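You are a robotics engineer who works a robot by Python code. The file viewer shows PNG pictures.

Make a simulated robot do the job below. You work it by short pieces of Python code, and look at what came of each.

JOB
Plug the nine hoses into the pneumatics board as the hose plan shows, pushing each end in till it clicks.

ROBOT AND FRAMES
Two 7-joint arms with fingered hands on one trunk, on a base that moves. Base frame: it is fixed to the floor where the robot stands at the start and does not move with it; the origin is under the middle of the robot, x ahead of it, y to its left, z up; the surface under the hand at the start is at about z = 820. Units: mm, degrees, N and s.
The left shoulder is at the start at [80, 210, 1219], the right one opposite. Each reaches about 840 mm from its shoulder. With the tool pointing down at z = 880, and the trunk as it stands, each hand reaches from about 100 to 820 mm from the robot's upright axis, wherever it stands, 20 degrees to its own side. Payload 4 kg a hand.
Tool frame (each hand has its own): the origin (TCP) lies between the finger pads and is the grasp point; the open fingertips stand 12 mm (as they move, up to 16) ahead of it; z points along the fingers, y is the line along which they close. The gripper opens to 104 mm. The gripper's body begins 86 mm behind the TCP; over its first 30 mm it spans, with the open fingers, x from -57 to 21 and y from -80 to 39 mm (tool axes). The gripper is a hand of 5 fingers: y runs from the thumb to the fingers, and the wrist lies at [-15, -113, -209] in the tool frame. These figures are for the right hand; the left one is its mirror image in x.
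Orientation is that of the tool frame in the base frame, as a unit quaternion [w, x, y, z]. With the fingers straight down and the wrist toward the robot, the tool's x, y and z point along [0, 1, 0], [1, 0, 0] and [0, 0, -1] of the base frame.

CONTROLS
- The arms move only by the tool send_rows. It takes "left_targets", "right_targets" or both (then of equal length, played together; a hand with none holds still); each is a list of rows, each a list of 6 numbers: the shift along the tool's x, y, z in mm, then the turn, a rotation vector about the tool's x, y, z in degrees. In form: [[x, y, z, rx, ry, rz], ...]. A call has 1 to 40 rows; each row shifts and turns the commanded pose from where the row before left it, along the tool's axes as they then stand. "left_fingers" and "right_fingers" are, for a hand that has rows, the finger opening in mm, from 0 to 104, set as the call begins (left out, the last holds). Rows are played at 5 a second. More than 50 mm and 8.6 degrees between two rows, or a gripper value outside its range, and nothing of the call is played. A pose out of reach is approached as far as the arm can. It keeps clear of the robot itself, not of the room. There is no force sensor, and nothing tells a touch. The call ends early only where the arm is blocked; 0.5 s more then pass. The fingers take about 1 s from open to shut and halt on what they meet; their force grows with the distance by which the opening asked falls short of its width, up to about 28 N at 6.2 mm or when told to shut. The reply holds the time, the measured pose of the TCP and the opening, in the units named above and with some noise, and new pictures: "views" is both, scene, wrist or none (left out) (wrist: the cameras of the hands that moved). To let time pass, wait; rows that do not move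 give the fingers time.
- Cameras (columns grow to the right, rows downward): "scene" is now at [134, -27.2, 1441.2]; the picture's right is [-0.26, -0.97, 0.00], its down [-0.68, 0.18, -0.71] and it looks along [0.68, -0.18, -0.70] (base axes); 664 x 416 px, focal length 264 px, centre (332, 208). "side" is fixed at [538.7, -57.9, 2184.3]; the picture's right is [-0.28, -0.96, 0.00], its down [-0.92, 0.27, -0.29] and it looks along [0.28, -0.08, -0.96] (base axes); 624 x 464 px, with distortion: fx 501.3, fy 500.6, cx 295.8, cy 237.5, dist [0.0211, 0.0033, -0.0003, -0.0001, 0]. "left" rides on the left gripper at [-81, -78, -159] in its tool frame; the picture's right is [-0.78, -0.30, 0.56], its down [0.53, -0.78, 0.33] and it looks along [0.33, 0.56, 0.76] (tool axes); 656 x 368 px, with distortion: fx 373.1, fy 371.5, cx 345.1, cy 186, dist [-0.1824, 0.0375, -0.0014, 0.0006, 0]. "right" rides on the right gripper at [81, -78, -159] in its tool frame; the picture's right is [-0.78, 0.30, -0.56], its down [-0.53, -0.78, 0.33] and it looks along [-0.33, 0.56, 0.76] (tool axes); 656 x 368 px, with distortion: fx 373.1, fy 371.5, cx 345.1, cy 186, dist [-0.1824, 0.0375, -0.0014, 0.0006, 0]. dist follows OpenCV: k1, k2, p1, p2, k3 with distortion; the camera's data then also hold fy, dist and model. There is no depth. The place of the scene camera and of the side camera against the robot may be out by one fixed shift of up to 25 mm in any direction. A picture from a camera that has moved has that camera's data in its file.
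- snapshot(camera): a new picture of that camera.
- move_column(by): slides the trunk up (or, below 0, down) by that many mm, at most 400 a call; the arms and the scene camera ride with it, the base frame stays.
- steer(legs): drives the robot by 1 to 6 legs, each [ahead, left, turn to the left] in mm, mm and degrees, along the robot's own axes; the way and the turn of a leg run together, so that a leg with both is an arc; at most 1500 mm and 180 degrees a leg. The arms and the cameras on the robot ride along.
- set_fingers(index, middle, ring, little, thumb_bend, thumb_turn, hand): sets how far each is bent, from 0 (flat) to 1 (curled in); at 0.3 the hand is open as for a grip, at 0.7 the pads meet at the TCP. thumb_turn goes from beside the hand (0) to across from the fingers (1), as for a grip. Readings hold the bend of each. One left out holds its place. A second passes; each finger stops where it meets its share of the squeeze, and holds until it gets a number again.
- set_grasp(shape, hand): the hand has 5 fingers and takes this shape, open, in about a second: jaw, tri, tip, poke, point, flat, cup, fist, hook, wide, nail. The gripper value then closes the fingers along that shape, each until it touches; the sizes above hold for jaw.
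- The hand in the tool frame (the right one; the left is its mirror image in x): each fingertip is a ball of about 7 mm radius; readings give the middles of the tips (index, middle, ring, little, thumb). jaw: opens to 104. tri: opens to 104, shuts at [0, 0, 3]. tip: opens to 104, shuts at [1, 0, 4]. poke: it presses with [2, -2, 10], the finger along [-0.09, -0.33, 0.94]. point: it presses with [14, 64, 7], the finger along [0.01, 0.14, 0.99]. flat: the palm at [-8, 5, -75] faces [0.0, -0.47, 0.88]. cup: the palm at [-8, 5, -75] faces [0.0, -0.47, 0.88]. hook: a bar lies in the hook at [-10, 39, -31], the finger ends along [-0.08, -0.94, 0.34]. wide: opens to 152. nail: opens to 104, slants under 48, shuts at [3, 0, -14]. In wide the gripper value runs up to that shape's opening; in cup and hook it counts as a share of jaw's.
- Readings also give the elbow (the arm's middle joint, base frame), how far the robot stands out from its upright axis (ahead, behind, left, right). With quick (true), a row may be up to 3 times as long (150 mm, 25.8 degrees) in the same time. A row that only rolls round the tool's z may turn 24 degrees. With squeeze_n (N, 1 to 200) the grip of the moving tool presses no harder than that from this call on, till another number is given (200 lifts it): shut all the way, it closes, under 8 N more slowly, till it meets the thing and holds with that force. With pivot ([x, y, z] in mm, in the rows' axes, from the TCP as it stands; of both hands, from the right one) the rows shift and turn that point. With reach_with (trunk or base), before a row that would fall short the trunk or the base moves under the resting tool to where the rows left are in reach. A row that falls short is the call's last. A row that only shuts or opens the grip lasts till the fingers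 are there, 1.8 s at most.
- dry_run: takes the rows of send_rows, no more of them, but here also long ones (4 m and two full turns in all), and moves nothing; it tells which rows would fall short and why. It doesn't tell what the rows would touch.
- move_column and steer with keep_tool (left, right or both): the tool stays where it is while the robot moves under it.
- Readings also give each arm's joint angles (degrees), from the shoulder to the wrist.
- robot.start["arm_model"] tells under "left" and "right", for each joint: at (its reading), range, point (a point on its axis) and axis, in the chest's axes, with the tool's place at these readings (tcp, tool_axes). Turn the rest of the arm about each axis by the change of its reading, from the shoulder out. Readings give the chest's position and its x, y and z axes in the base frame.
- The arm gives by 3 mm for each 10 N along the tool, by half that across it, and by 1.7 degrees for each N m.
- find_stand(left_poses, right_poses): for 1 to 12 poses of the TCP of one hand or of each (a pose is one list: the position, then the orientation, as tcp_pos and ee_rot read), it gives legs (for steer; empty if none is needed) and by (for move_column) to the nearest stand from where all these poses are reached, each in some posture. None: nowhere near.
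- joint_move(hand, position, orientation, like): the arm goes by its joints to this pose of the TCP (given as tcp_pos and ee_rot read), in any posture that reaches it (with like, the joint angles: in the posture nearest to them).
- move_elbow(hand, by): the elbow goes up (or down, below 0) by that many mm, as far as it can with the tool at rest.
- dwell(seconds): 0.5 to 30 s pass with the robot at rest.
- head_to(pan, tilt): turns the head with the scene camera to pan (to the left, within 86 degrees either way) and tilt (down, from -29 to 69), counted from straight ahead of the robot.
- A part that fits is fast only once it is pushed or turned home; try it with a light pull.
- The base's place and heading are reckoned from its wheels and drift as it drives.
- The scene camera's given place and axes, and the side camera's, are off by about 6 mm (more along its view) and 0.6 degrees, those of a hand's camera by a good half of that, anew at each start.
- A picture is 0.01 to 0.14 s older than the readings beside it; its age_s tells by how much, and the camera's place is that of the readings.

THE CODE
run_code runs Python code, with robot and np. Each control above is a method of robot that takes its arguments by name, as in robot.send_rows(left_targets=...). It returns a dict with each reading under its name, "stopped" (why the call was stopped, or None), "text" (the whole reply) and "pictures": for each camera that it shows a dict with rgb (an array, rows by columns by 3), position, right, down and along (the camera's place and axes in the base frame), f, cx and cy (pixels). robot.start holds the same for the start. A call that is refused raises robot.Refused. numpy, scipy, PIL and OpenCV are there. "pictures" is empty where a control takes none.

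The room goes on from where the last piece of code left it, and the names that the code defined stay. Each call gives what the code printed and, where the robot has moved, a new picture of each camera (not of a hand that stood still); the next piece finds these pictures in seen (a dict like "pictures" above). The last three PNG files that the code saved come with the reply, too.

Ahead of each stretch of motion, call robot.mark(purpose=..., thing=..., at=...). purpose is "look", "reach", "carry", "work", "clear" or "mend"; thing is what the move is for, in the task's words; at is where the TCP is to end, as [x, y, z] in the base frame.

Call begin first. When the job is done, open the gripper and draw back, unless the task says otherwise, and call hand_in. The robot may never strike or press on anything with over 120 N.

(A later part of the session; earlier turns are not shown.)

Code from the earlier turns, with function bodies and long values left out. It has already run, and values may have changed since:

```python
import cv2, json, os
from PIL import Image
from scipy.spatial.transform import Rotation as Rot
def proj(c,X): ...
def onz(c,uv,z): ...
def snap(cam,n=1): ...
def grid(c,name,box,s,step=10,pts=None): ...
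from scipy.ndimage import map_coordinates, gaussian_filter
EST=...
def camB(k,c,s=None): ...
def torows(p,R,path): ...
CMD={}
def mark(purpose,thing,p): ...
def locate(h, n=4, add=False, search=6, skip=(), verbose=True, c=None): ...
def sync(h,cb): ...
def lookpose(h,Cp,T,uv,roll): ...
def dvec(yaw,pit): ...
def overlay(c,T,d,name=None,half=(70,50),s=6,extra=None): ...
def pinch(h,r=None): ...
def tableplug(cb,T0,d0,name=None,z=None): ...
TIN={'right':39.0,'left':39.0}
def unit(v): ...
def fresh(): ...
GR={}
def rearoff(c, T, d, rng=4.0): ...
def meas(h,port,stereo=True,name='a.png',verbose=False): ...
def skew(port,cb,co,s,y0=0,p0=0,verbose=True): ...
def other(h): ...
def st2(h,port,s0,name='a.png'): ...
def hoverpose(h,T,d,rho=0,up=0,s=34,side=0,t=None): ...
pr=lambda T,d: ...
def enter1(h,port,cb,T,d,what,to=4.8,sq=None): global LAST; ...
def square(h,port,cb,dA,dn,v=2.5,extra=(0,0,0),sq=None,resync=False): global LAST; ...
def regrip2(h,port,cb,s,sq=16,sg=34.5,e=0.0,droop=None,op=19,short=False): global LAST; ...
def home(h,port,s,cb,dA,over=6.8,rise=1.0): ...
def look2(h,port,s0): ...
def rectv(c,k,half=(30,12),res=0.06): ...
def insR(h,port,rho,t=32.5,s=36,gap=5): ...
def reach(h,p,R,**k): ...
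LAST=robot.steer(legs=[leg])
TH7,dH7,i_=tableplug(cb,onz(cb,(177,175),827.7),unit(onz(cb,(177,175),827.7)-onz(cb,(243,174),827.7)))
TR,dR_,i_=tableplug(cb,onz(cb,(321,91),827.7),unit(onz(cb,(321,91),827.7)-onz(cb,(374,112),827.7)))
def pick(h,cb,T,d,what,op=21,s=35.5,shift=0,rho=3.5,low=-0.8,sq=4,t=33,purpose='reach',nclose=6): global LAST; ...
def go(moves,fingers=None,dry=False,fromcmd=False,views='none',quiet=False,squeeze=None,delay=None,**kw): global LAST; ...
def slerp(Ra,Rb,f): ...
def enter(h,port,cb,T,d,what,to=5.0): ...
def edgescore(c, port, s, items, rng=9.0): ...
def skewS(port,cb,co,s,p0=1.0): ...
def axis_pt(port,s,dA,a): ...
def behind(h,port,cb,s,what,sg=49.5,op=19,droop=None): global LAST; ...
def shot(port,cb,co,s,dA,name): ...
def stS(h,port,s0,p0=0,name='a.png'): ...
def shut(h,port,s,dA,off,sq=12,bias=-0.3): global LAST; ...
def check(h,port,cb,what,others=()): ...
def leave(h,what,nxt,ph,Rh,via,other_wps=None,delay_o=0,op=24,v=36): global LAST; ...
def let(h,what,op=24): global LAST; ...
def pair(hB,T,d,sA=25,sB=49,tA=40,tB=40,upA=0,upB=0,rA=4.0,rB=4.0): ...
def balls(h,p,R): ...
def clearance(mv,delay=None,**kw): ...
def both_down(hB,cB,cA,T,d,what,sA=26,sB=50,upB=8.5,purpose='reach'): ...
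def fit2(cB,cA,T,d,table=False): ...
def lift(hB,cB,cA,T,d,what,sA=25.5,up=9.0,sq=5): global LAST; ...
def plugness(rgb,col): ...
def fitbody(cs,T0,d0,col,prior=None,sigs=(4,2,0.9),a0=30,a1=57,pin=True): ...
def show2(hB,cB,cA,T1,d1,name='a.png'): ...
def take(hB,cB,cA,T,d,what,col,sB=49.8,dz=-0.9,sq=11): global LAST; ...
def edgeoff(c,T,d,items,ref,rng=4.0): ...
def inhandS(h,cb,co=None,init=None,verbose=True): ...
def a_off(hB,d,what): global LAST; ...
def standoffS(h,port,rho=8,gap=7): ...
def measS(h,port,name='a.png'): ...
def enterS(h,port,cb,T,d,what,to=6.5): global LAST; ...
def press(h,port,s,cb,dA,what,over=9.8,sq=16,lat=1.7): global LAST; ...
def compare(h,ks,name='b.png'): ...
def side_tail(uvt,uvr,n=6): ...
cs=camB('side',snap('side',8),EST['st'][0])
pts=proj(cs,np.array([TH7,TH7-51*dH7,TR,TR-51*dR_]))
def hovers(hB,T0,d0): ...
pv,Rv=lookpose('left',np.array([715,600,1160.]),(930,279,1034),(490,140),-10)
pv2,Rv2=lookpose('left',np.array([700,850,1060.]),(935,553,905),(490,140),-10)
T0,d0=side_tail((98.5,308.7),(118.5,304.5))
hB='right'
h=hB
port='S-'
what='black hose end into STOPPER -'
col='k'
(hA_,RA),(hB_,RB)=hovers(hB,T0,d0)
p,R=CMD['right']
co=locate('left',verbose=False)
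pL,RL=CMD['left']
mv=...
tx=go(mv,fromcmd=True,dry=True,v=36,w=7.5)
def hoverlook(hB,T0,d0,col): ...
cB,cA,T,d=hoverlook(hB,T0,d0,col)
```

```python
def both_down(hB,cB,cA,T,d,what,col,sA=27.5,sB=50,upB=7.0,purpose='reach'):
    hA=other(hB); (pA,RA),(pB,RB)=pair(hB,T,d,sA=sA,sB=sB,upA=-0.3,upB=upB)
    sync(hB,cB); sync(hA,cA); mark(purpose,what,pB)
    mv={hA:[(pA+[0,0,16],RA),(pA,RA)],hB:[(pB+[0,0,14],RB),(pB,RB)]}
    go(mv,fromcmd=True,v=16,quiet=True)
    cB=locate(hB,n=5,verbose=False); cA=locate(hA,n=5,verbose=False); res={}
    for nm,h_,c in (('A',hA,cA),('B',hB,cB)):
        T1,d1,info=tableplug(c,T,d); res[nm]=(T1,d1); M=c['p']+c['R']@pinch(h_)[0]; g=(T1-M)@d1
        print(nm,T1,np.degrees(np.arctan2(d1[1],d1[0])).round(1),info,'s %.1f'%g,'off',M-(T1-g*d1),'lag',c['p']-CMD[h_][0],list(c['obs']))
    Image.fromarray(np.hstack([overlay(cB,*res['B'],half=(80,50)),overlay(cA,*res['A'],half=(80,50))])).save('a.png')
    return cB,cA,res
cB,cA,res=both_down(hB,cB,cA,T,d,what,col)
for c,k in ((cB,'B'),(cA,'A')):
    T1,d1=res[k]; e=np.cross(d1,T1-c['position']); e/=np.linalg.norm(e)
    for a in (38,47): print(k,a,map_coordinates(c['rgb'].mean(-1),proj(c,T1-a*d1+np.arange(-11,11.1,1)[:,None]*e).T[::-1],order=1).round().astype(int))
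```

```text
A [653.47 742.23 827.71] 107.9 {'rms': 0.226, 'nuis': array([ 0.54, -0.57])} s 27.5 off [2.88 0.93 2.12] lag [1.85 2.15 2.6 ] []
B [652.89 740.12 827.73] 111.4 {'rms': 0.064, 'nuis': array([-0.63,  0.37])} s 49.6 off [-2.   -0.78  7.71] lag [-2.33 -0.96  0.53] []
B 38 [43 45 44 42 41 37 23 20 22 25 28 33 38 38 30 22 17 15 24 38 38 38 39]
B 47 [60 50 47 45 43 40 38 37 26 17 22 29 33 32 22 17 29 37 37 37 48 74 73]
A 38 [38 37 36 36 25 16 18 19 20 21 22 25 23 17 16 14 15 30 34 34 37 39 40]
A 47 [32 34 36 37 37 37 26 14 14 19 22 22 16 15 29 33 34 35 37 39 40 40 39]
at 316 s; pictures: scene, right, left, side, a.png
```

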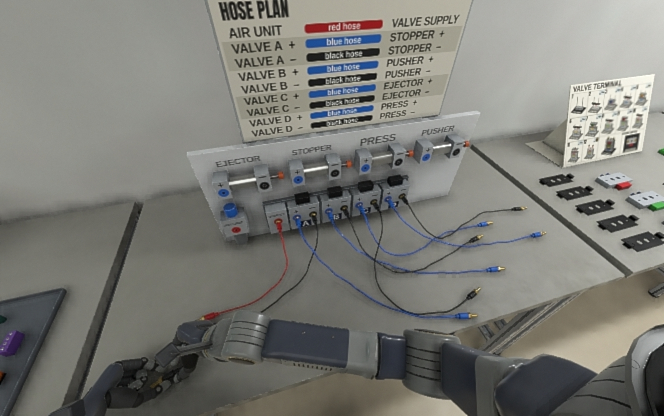

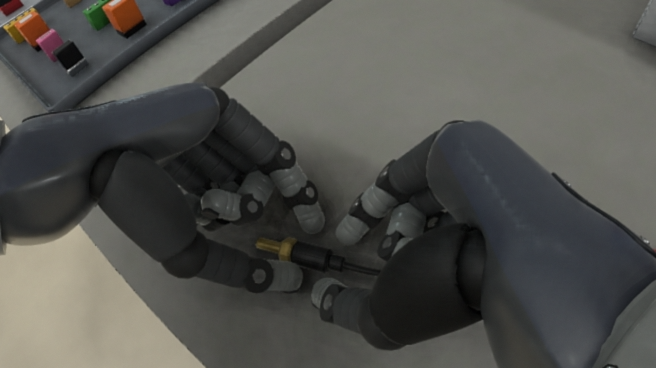

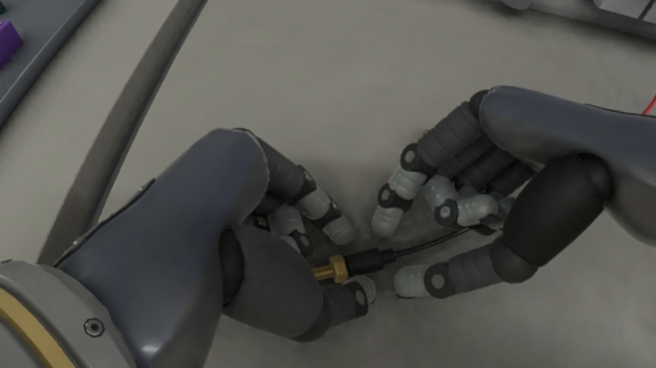

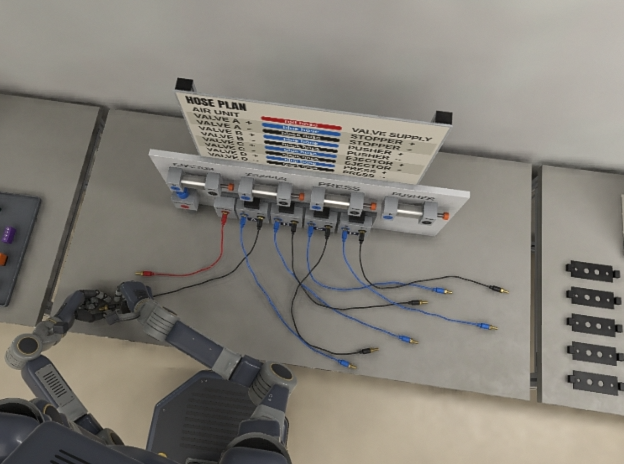

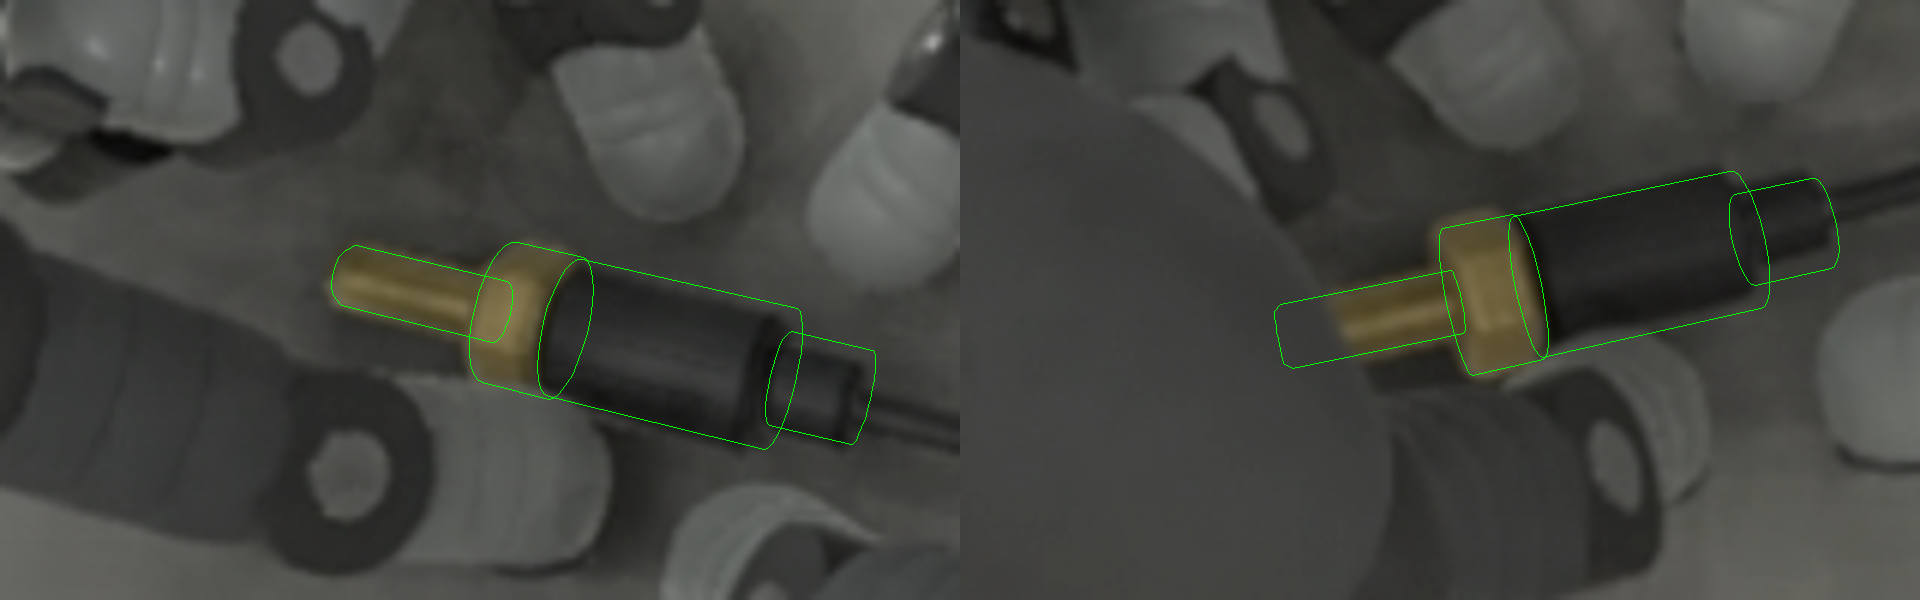

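```python
def plugness(rgb,col):
    f=rgb.astype(np.float32); G=f[...,1]+12
    if col=='b': return np.clip(((f[...,2]-f[...,0])/G-0.15)/0.5,0,1)
    if col=='r': return np.clip(((f[...,0]-f[...,1])/G-0.2)/0.9,0,1)
    g=f.mean(-1); el=lambda n:cv2.getStructuringElement(cv2.MORPH_ELLIPSE,(n,n))
    g1=cv2.morphologyEx(g,cv2.MORPH_OPEN,el(17)); bg=cv2.GaussianBlur(cv2.morphologyEx(g1,cv2.MORPH_CLOSE,el(35)),(0,0),2)
    return np.clip(((bg-g1)/bg-0.08)/0.32,0,1)
ims=[]
for c,k in ((cB,'B'),(cA,'A')):
    c2=dict(c); c2['rgb']=(np.dstack([plugness(c['rgb'],'k')]*3)*255).astype(np.uint8); ims.append(overlay(c2,*res[k],half=(80,50)))
Image.fromarray(np.hstack(ims)).save('b.png')
for c,k in ((cB,'B'),(cA,'A')):
    T1,d1,info=fitbody([c],*res[k],'k',prior=lambda T,d:np.array([(T[2]-827.7)/0.05,d[2]/0.002]),pin=(k=='B')); print(k,T1,np.degrees(np.arctan2(d1[1],d1[0])),info); res[k+'2']=(T1,d1)
Image.fromarray(np.hstack([overlay(cB,*res['B2'],half=(80,50)),overlay(cA,*res['A2'],half=(80,50))])).save('a.png')
```

```text
B [652.7  740.65 827.7 ] 109.78374117442202 {'rms': 0.186, 'nuis': array([0.41])}
A [652.55 741.91 827.7 ] 110.4293034003647 {'rms': 0.13, 'nuis': array([-0.01])}
at 316 s; pictures: b.png, a.png
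```

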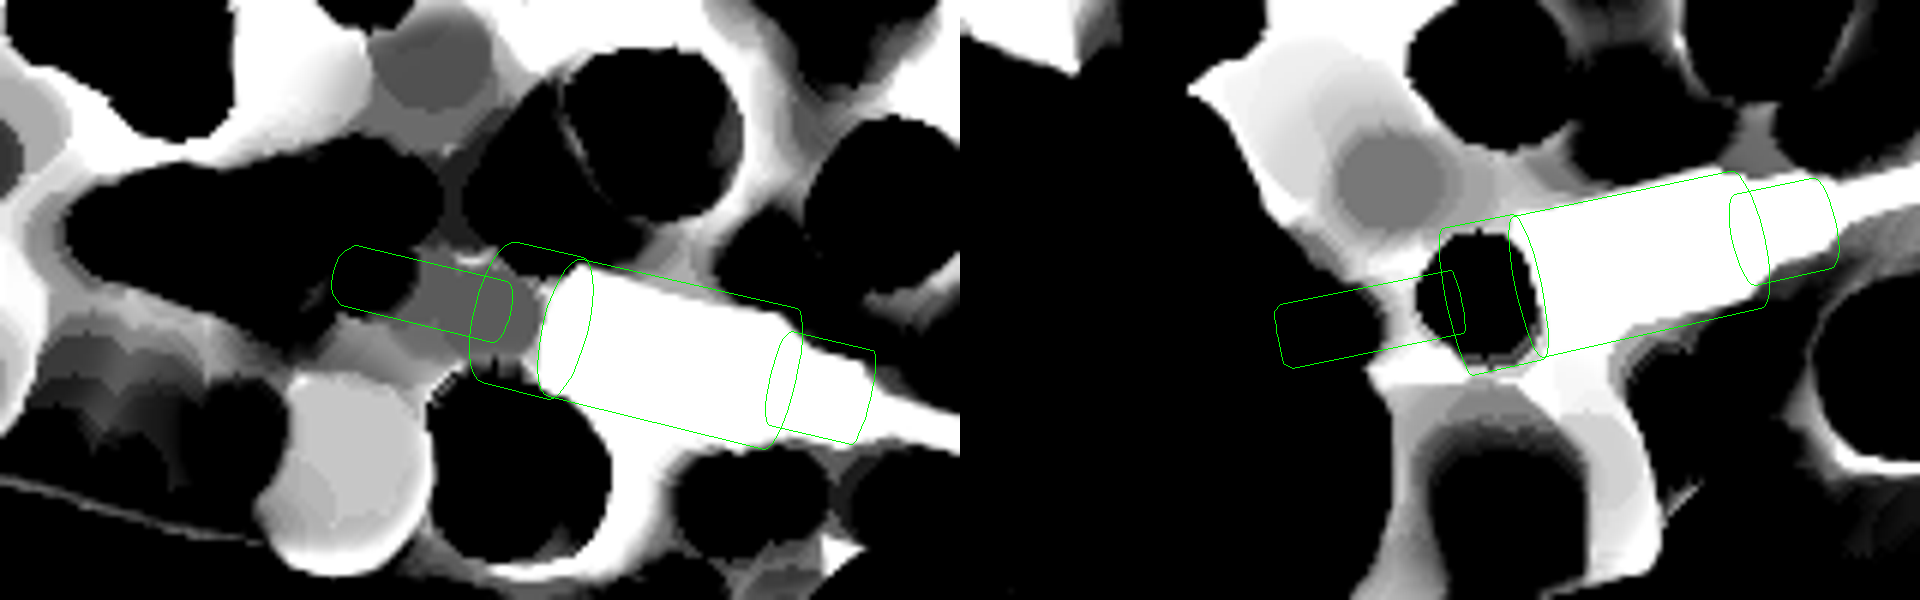

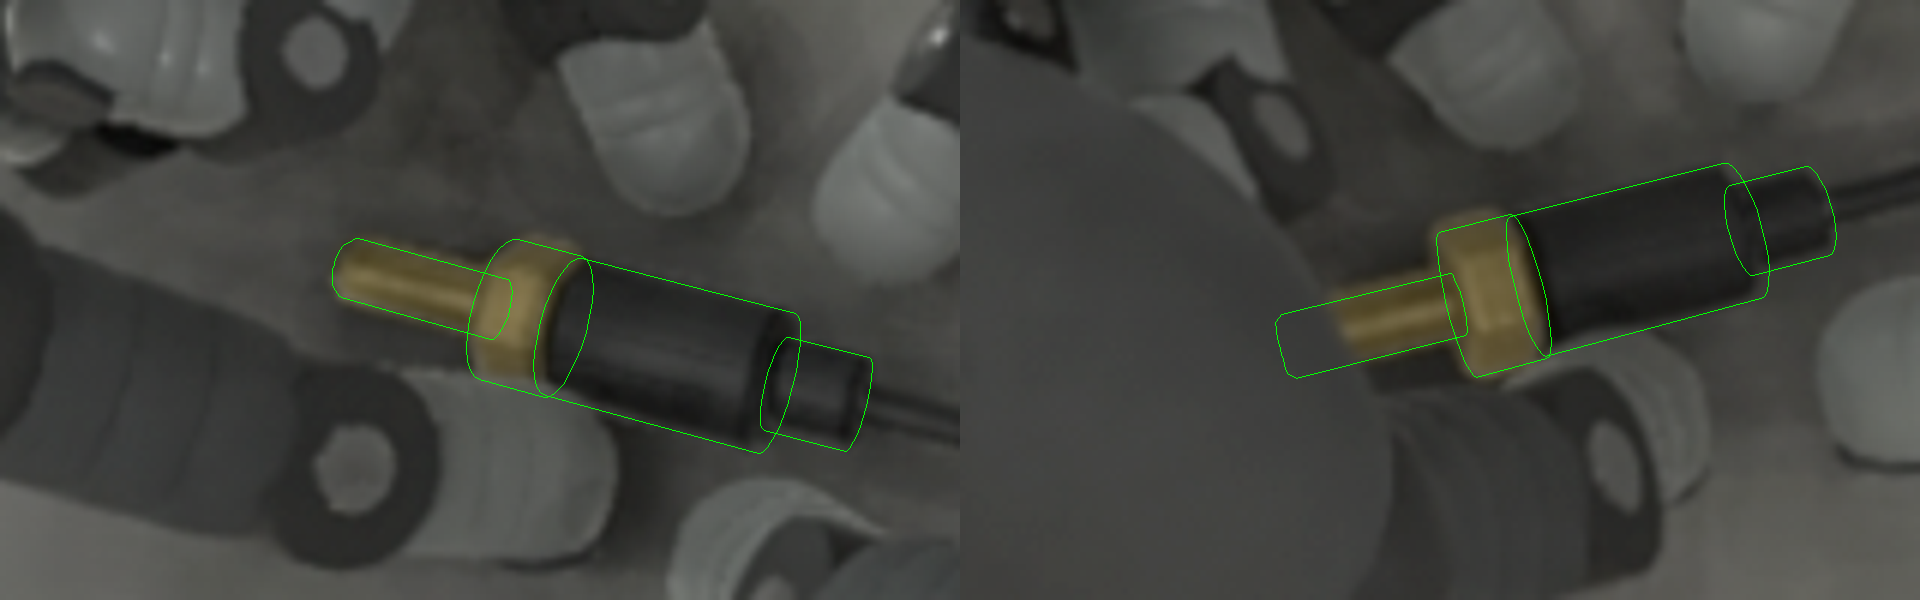

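```python
def lift(hB,cB,cA,TdA,what,col,sA=26.5,up=9.0,sq=5):
    global LAST
    hA=other(hB); T,d=TdA; p,R=CMD[hA]; M0=cA['p']+cA['R']@pinch(hA)[0]; off=(T-sA*d-M0)*[1,1,0]; off=off*(np.linalg.norm(off)>1.0)
    q=p+off; lag=cA['p']-p; top=q+lag*[0.5,0.5,1]+[0,0,up+0.6]
    path=[(q+[0,0,1.0],R)]+[(q,R)]*5+[(q+(top-q)*f,R) for f in (0.3,0.7,1.0)]
    mark('reach',what,top)
    LAST=robot.send_rows(views='none',squeeze_n=sq,**{hA+'_targets':torows(p,R,path),hA+'_fingers':0}); CMD[hA]=path[-1]
    cB=locate(hB,n=6,verbose=False); cA=locate(hA,n=6,verbose=False); print('A gap',round(pinch(hA)[2],1),'t',LAST['t'])
    if pinch(hA)[2]<21.5: raise RuntimeError('A missed')
    return (cB,cA)+between(hB,cB,cA,T+[0,0,up-1],d,col)
def between(hB,cB,cA,T,d,col):
    hA=other(hB); MA=cA['p']+cA['R']@pinch(hA)[0]; g=(T-MA)@d
    T2,d2,info=fitbody([cB,cA],T,d,col,pin=True); print('free fit: pitch %.1f'%np.degrees(np.arcsin(d2[2])),'eA %.1f'%(MA-(T2-g*d2))[2],info)
    pit=np.clip(0.5*np.degrees(np.arcsin(d2[2]))+0.5*3.0,0,6); zA=MA[2]-2.9
    pr=lambda T_,d_:np.array([((T_-g*d_)[2]-zA)/0.02,(np.degrees(np.arcsin(d_[2]))-pit)/0.05])
    d3=dvec(np.degrees(np.arctan2(d2[1],d2[0])),pit); T3=np.r_[T2[:2],zA+g*d3[2]]
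    T1,d1,info=fitbody([cB],T3,d3,col,prior=pr); print(T1,np.degrees(np.arctan2(d1[1],d1[0])).round(1),pit,info); show2(hB,cB,cA,T1,d1)
    return T1,d1
cB,cA,T,d=lift(hB,cB,cA,res['A2'],what,col)
```

```text
A gap 24.6 t 317.8
free fit: pitch 22.1 eA 1.7 {'rms': 0.2, 'nuis': array([0.97, 2.38])}
[654.87 741.26 838.89] 109.9 6.0 {'rms': 0.205, 'nuis': array([1.38])}
A s 26.4 off [-1.14 -0.72  2.74] lag [ 2.4   0.69 -0.63] gap 24.6
B s 49.9 off [-2.65 -1.17  1.92] lag [-2.23 -0.7   0.68] gap 36.3
at 318 s; pictures: scene, left, side, a.png
```

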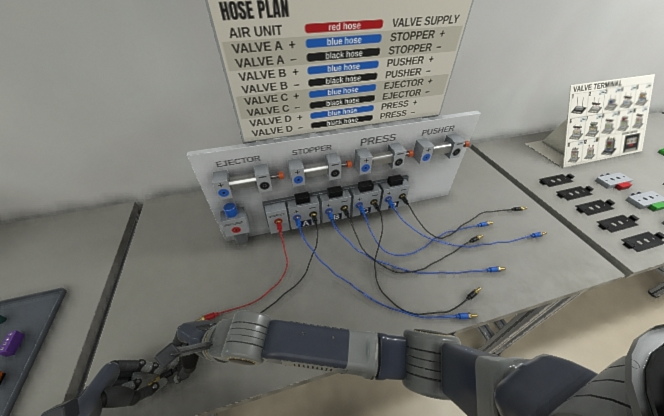

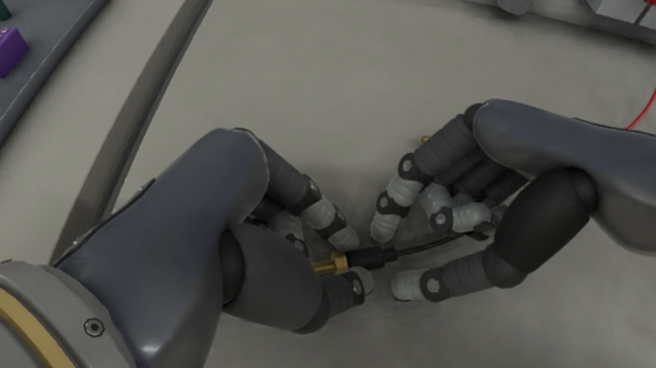

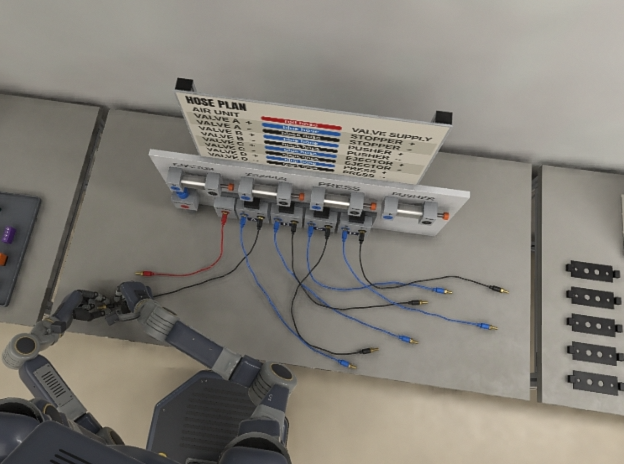

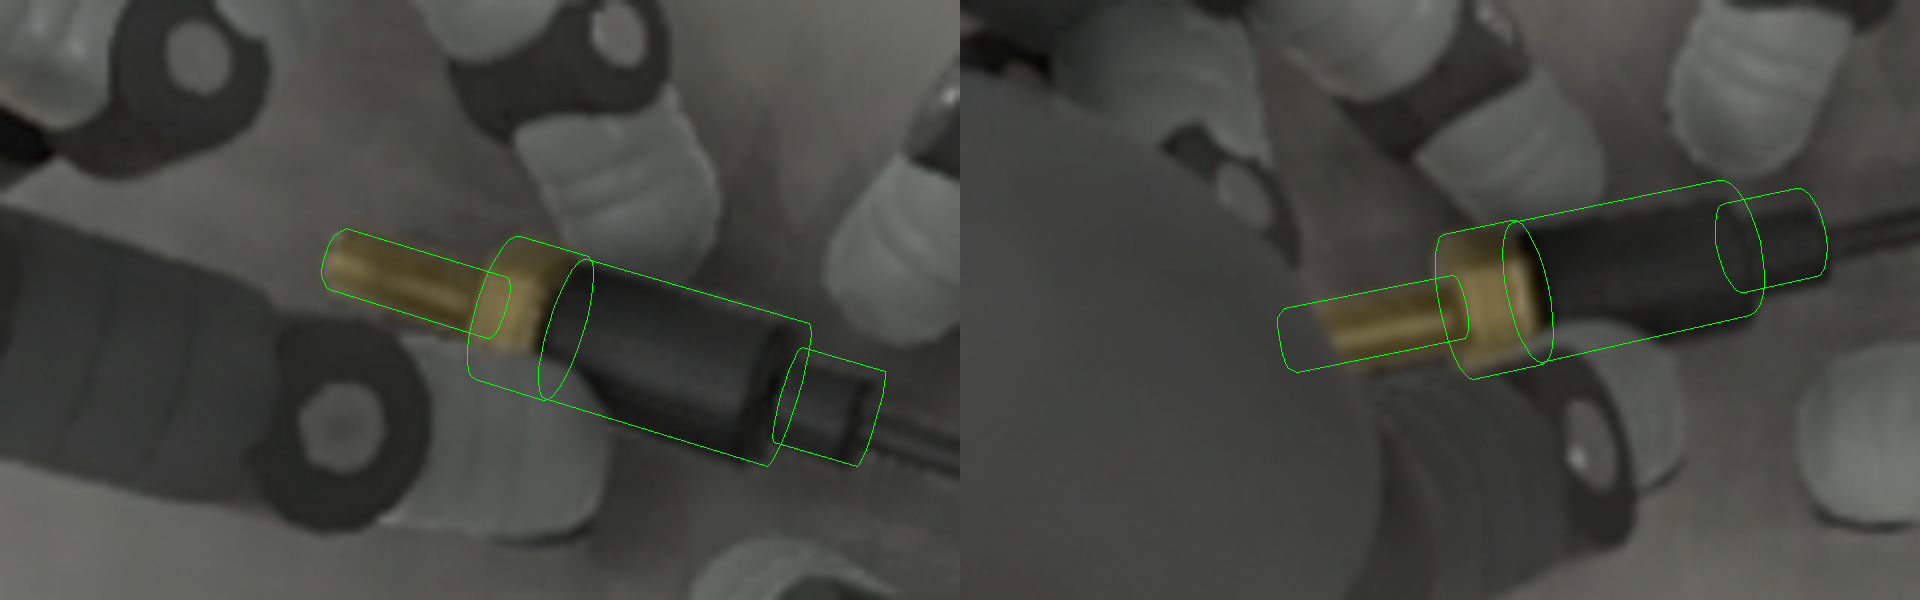

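```python
def between(hB,cB,cA,T,d,col,pit=None):
    hA=other(hB); MA=cA['p']+cA['R']@pinch(hA)[0]; g=(T-MA)@d
    if pit is None:
        pit=2.0
        if col!='k':
            T2,d2,info=fitbody([cB,cA],T,d,col,pin=True); pf=np.degrees(np.arcsin(d2[2])); print('free fit: pitch %.1f'%pf,'eA %.1f'%(MA-(T2-g*d2))[2],info)
            if -4<pf<10: pit=0.5*pf+0.5*2.5
    zA=MA[2]-2.9
    pr=lambda T_,d_:np.array([((T_-g*d_)[2]-zA)/0.02,(np.degrees(np.arcsin(d_[2]))-pit)/0.02])
    d3=dvec(np.degrees(np.arctan2(d[1],d[0])),pit); T3=np.r_[T[:2],zA+g*d3[2]]
    T1,d1,info=fitbody([cB],T3,d3,col,prior=pr); print(T1,np.degrees(np.arctan2(d1[1],d1[0])).round(1),pit,info); show2(hB,cB,cA,T1,d1,'b.png')
    return T1,d1
def take(hB,cB,cA,T,d,what,col,sB=49.5,dz=0,sq=11):
    global LAST
    off=T-sB*d+[0,0,dz]-(cB['p']+cB['R']@pinch(hB)[0]); print('B move',off); p,R=CMD[hB]; q=p+off*(1+0.2/max(np.linalg.norm(off),1))
    if np.linalg.norm(off)>6: raise RuntimeError('B far off')
    LAST=robot.send_rows(views='none',squeeze_n=sq,**{hB+'_targets':torows(p,R,[(q,R)]*4),hB+'_fingers':0}); CMD[hB]=(q,R)
    cB=locate(hB,n=6,verbose=False); cA=locate(other(hB),n=6,verbose=False); print('B gap %.1f'%pinch(hB)[2],LAST[hB+'_fingertips'][0],LAST[hB+'_fingertips'][4],LAST['t'])
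    show2(hB,cB,cA,T,d); return cB,cA
T,d=between(hB,cB,cA,T,d,col)
cB,cA=take(hB,cB,cA,T,d,what,col)
```

```text
[655.32 742.18 836.89] 108.4 2.0 {'rms': 0.197, 'nuis': array([1.41])}
A s 27.2 off [-1.25 -0.53  2.93] lag [ 2.4   0.69 -0.63] gap 24.6
B s 50.6 off [-2.21 -0.75  0.48] lag [-2.23 -0.7   0.68] gap 36.3
B move [ 1.87  1.79 -0.44]
B gap 19.7 [1.4, 10.3, 4.2] [-0.5, -9.3, 3.1] 319.1
A s 27.2 off [-0.93 -0.44  3.55] lag [ 2.27  1.1  -0.27] gap 24.0
B s 47.5 off [ 1.28  0.43 -0.16] lag [-2.14  0.72  0.51] gap 19.7
at 319 s; pictures: scene, right, side, b.png, a.png
```

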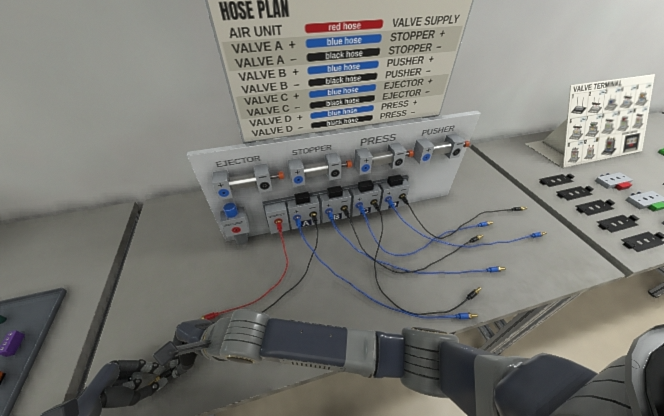

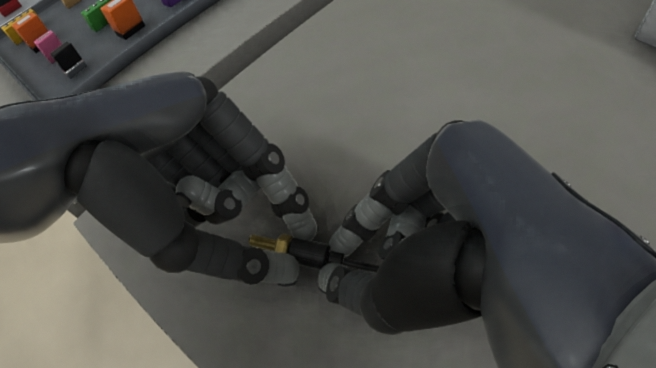

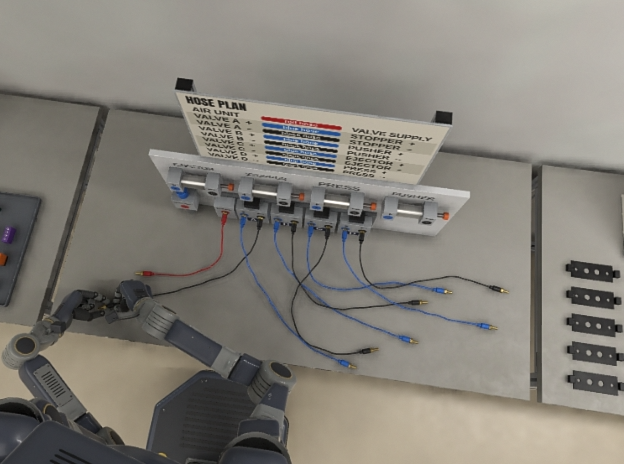

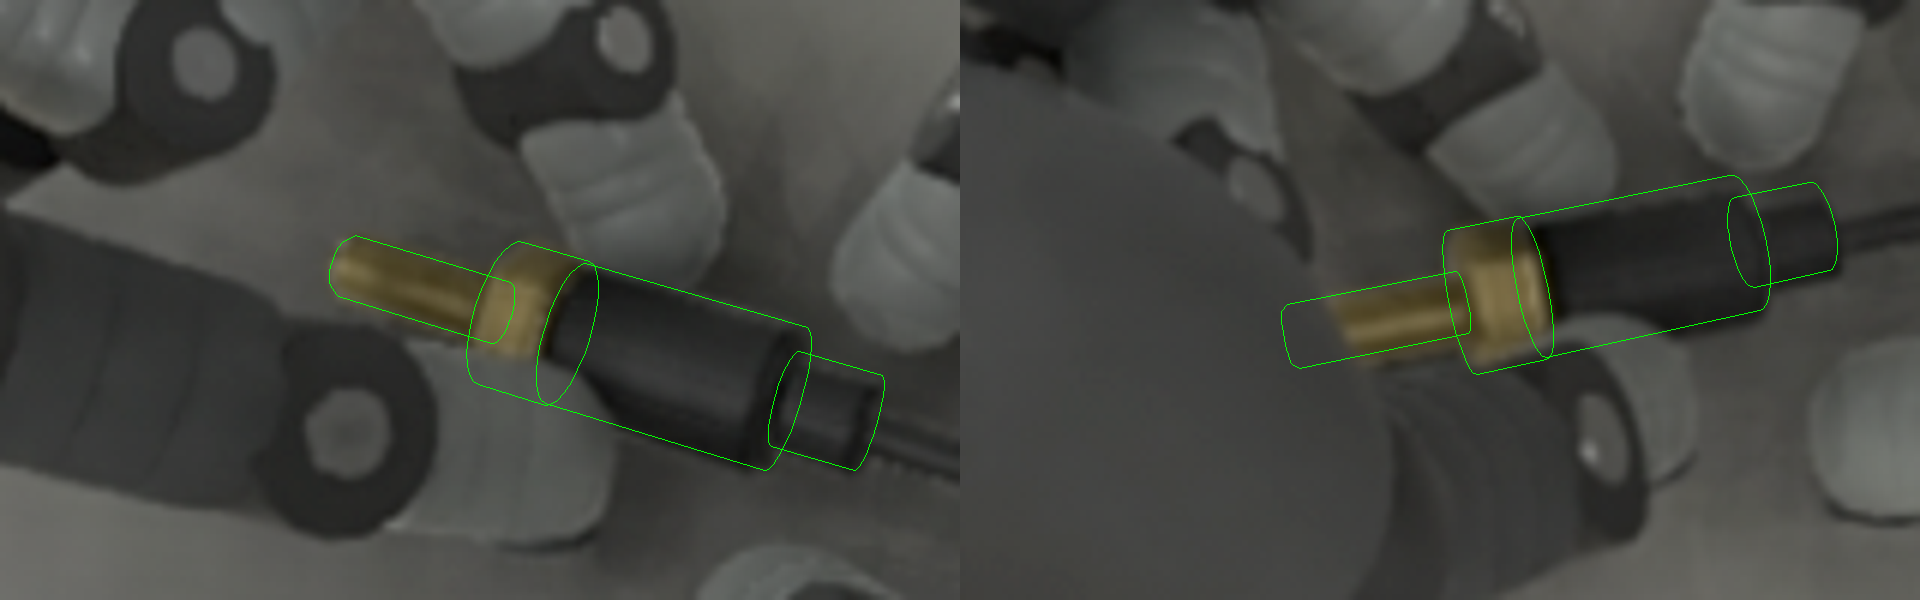

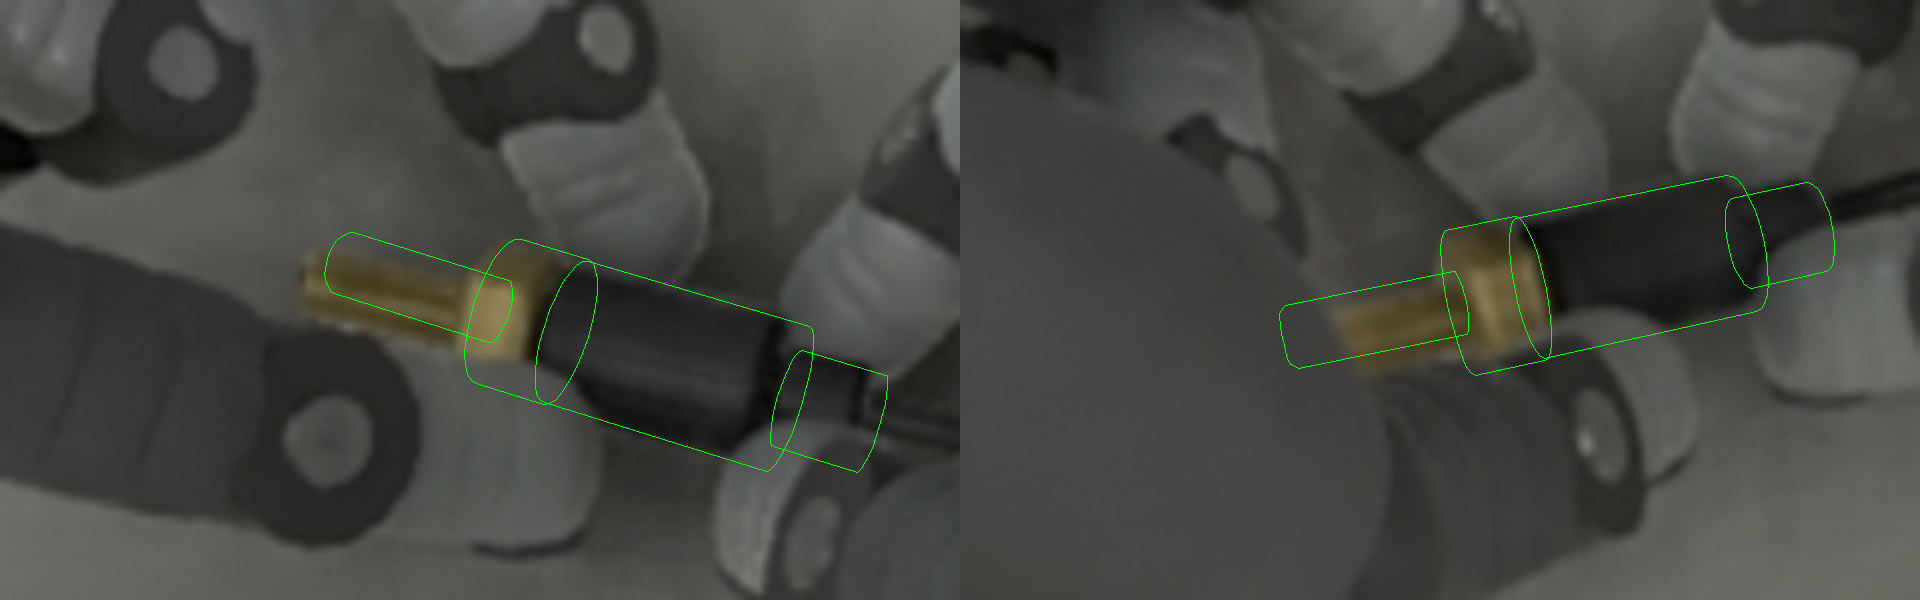

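```python
def nominalGR(h,tilt=38.5,yaw=-2.5):
    sg=1 if h=='right' else -1; t,y=np.radians([tilt,yaw]); dt=np.array([sg*np.cos(t)*np.cos(y),np.sin(y),np.sin(t)*np.cos(y)])
    GR[h]=(np.array([0.5*sg,-0.8,3.5])+48.8*dt,dt); TIN[h]=tilt
def carryplan(hB,port,d,vias,viewpose,viasA,rho=8,gap=9,dB=3,dA_=8):
    hA=other(hB); nominalGR(hB); ps,Rs=standoffS(hB,port,rho,gap); p,R=CMD[hB]; pL,RL=CMD[hA]; dh=unit(d*[1,1,0])
    wB=[(p-10*dh+[0,0,26],R)]+[(np.array(q,float),slerp(R,Rs,f)) for q,f in vias]+[(ps+[-35,0,4],Rs),(ps+[-10,0,0.5],Rs),(ps,Rs)]
    wA=[(pL+6*dh+[0,0,35],RL)]+[(np.array(q,float),slerp(RL,viewpose[1],f)) for q,f in viasA]+[viewpose]
    return {hB:wB,hA:wA},{hB:dB,hA:dA_},ps
mv,dl_,ps=carryplan(hB,port,d,[((720,570,950),0.3),((790,380,1025),0.75)],(pv,Rv),[((760,630,1000),0.55)],dB=2,dA_=7)
KW=dict(v=38,w=7.5,ramp=2.5)
clearance(mv,dl_,**KW); print(go(mv,fromcmd=True,dry=True,delay=dl_,**KW)[:200])
```

```text
rows 22 hand gap [4, 4, 4, 8, 23, 48, 77, 106, 133, 154, 161, 162, 162, 164, 167, 168, 167, 162, 154, 152, 152, 154, 149] 
  board gap [207, 207, 207, 206, 204, 202, 200, 193, 185, 179, 172, 166, 160, 155, 148, 122, 95, 69, 47, 32, 25, 25, 25]
every row is in reach
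left fingertips at the last pose, as now bent (base frame): [[1021.0, 91.0, 1069.0], [1026.0, 144.0, 1099.0], [1039.0, 155.0, 1097.0], [1049.0, 163.0, 1098.0], [1011.0, 108.0, 10
at 319 s; pictures: scene, side
```

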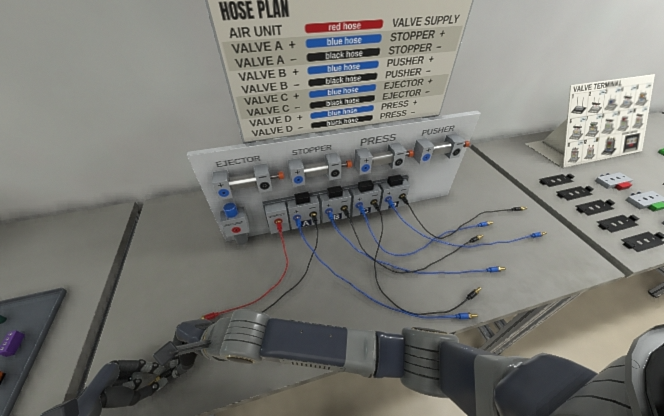

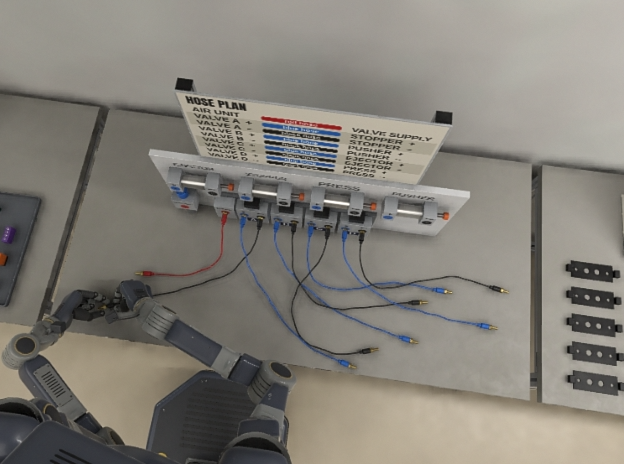

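```python
def docarry(hB,port,mv,dl_,ps,what,**KW):
    mark('carry',what,ps); go(mv,fromcmd=True,delay=dl_,quiet=True,fingers={other(hB):21},**KW)
    cb=locate(hB,n=5,verbose=False); T,d=inhandS(hB,cb); return measS(hB,port)
cb,T,d=docarry(hB,port,mv,dl_,ps,what,**KW)
```

```text
inhand tip [39.13 -2.28 31.99] tilt 36.9 yaw -3.8 s 47.8 e -0.2 y -0.06 w 18.8 [0.0] [6.4] {'rms': 0.095, 'nuis': array([-0.52,  0.34])}
  inhand tip [39.08 -1.84 33.31] tilt 34.6 yaw -4.8 s 48.4 e 2.77 y 1.35 w 18.8 [0.0, 0.0, 0.0, 0.1, -0.2] [6.8, 6.3, 0.7] {'rms': 0.089, 'nuis': array([-0.43,  0.27])}
stereo [-8.51 -0.91  1.98] [2.  4.3] ['S-', 'P+', 'P-', 'B+', 'C-', 'D-'] t 324.8
at 325 s; pictures: scene, right, left, side, a.png
```

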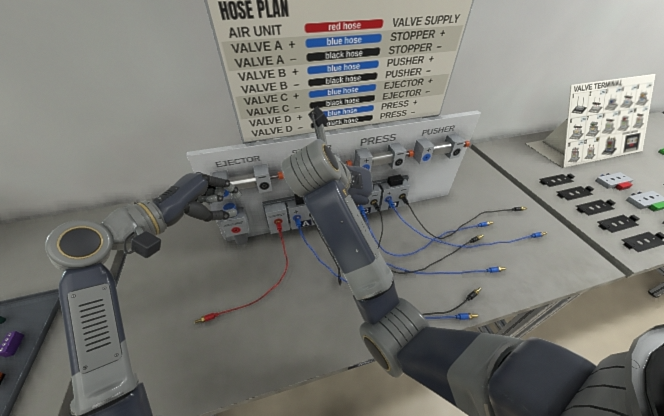

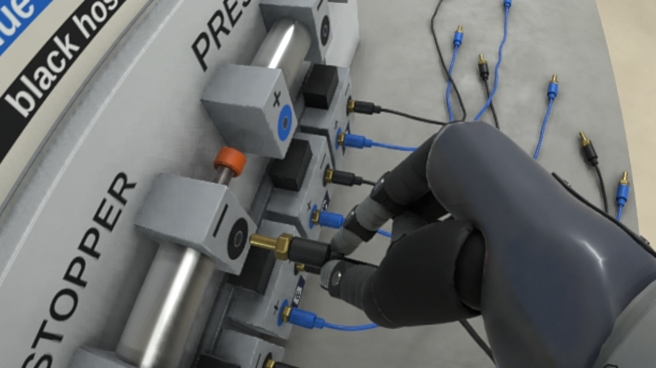

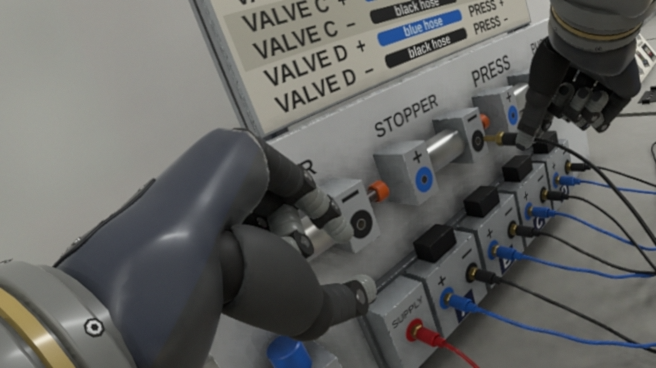

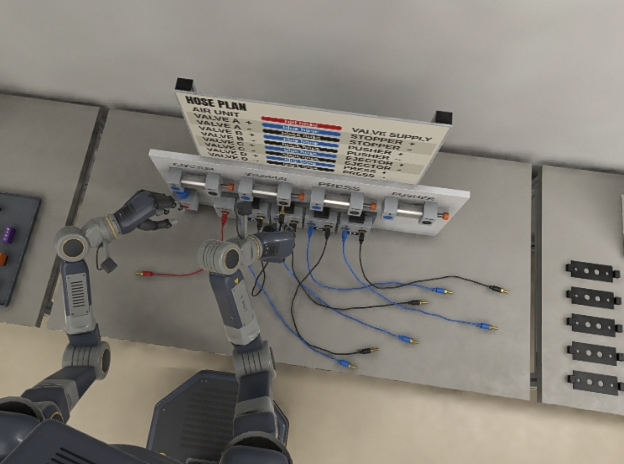

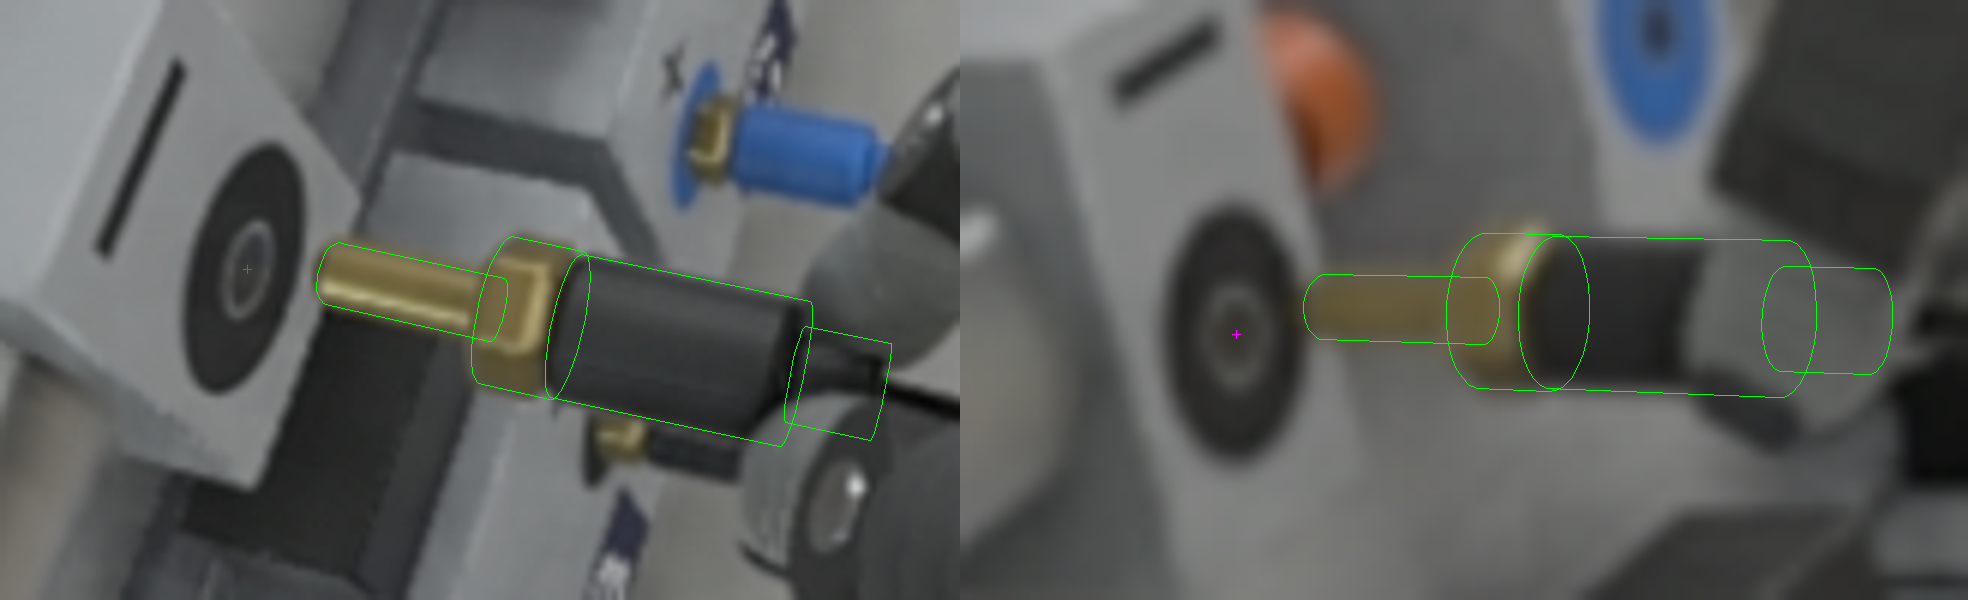

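```python
s,cb,dA=enterS(h,port,cb,T,d,what)
```

```text
inhand tip [39.32 -1.91 33.23] tilt 33.6 yaw -5.2 s 49.0 e 3.29 y 1.91 w 19.4 [0.0, -0.2, -0.0, 0.2, 0.1, -0.2] [8.5, 4.8, 1.7] {'rms': 0.109, 'nuis': array([-0.33,  0.19])}
stereo [-3.43  0.01  0.44] [0.4 0.8] ['S-', 'P+', 'P-', 'C-', 'D-'] t 326.4
depth 4.43 relief l (-2.1, 7.4) lag [-1.49  0.15  1.26] rot [ 0.06 -0.21 -0.21] pinch [-43.97   1.93   3.99] idx [0.7, 9.7, 5.3] th [-0.7, -8.9, 2.5] t 327.8
skewS [-0.3 -0.9] [(np.float64(-0.0), 11.8), (np.float64(-0.6), 7.7)]
  grip s 48.4 off axis [1.71 3.25] gap 18.9
at 328 s; pictures: scene, right, side, b.png, a.png
```

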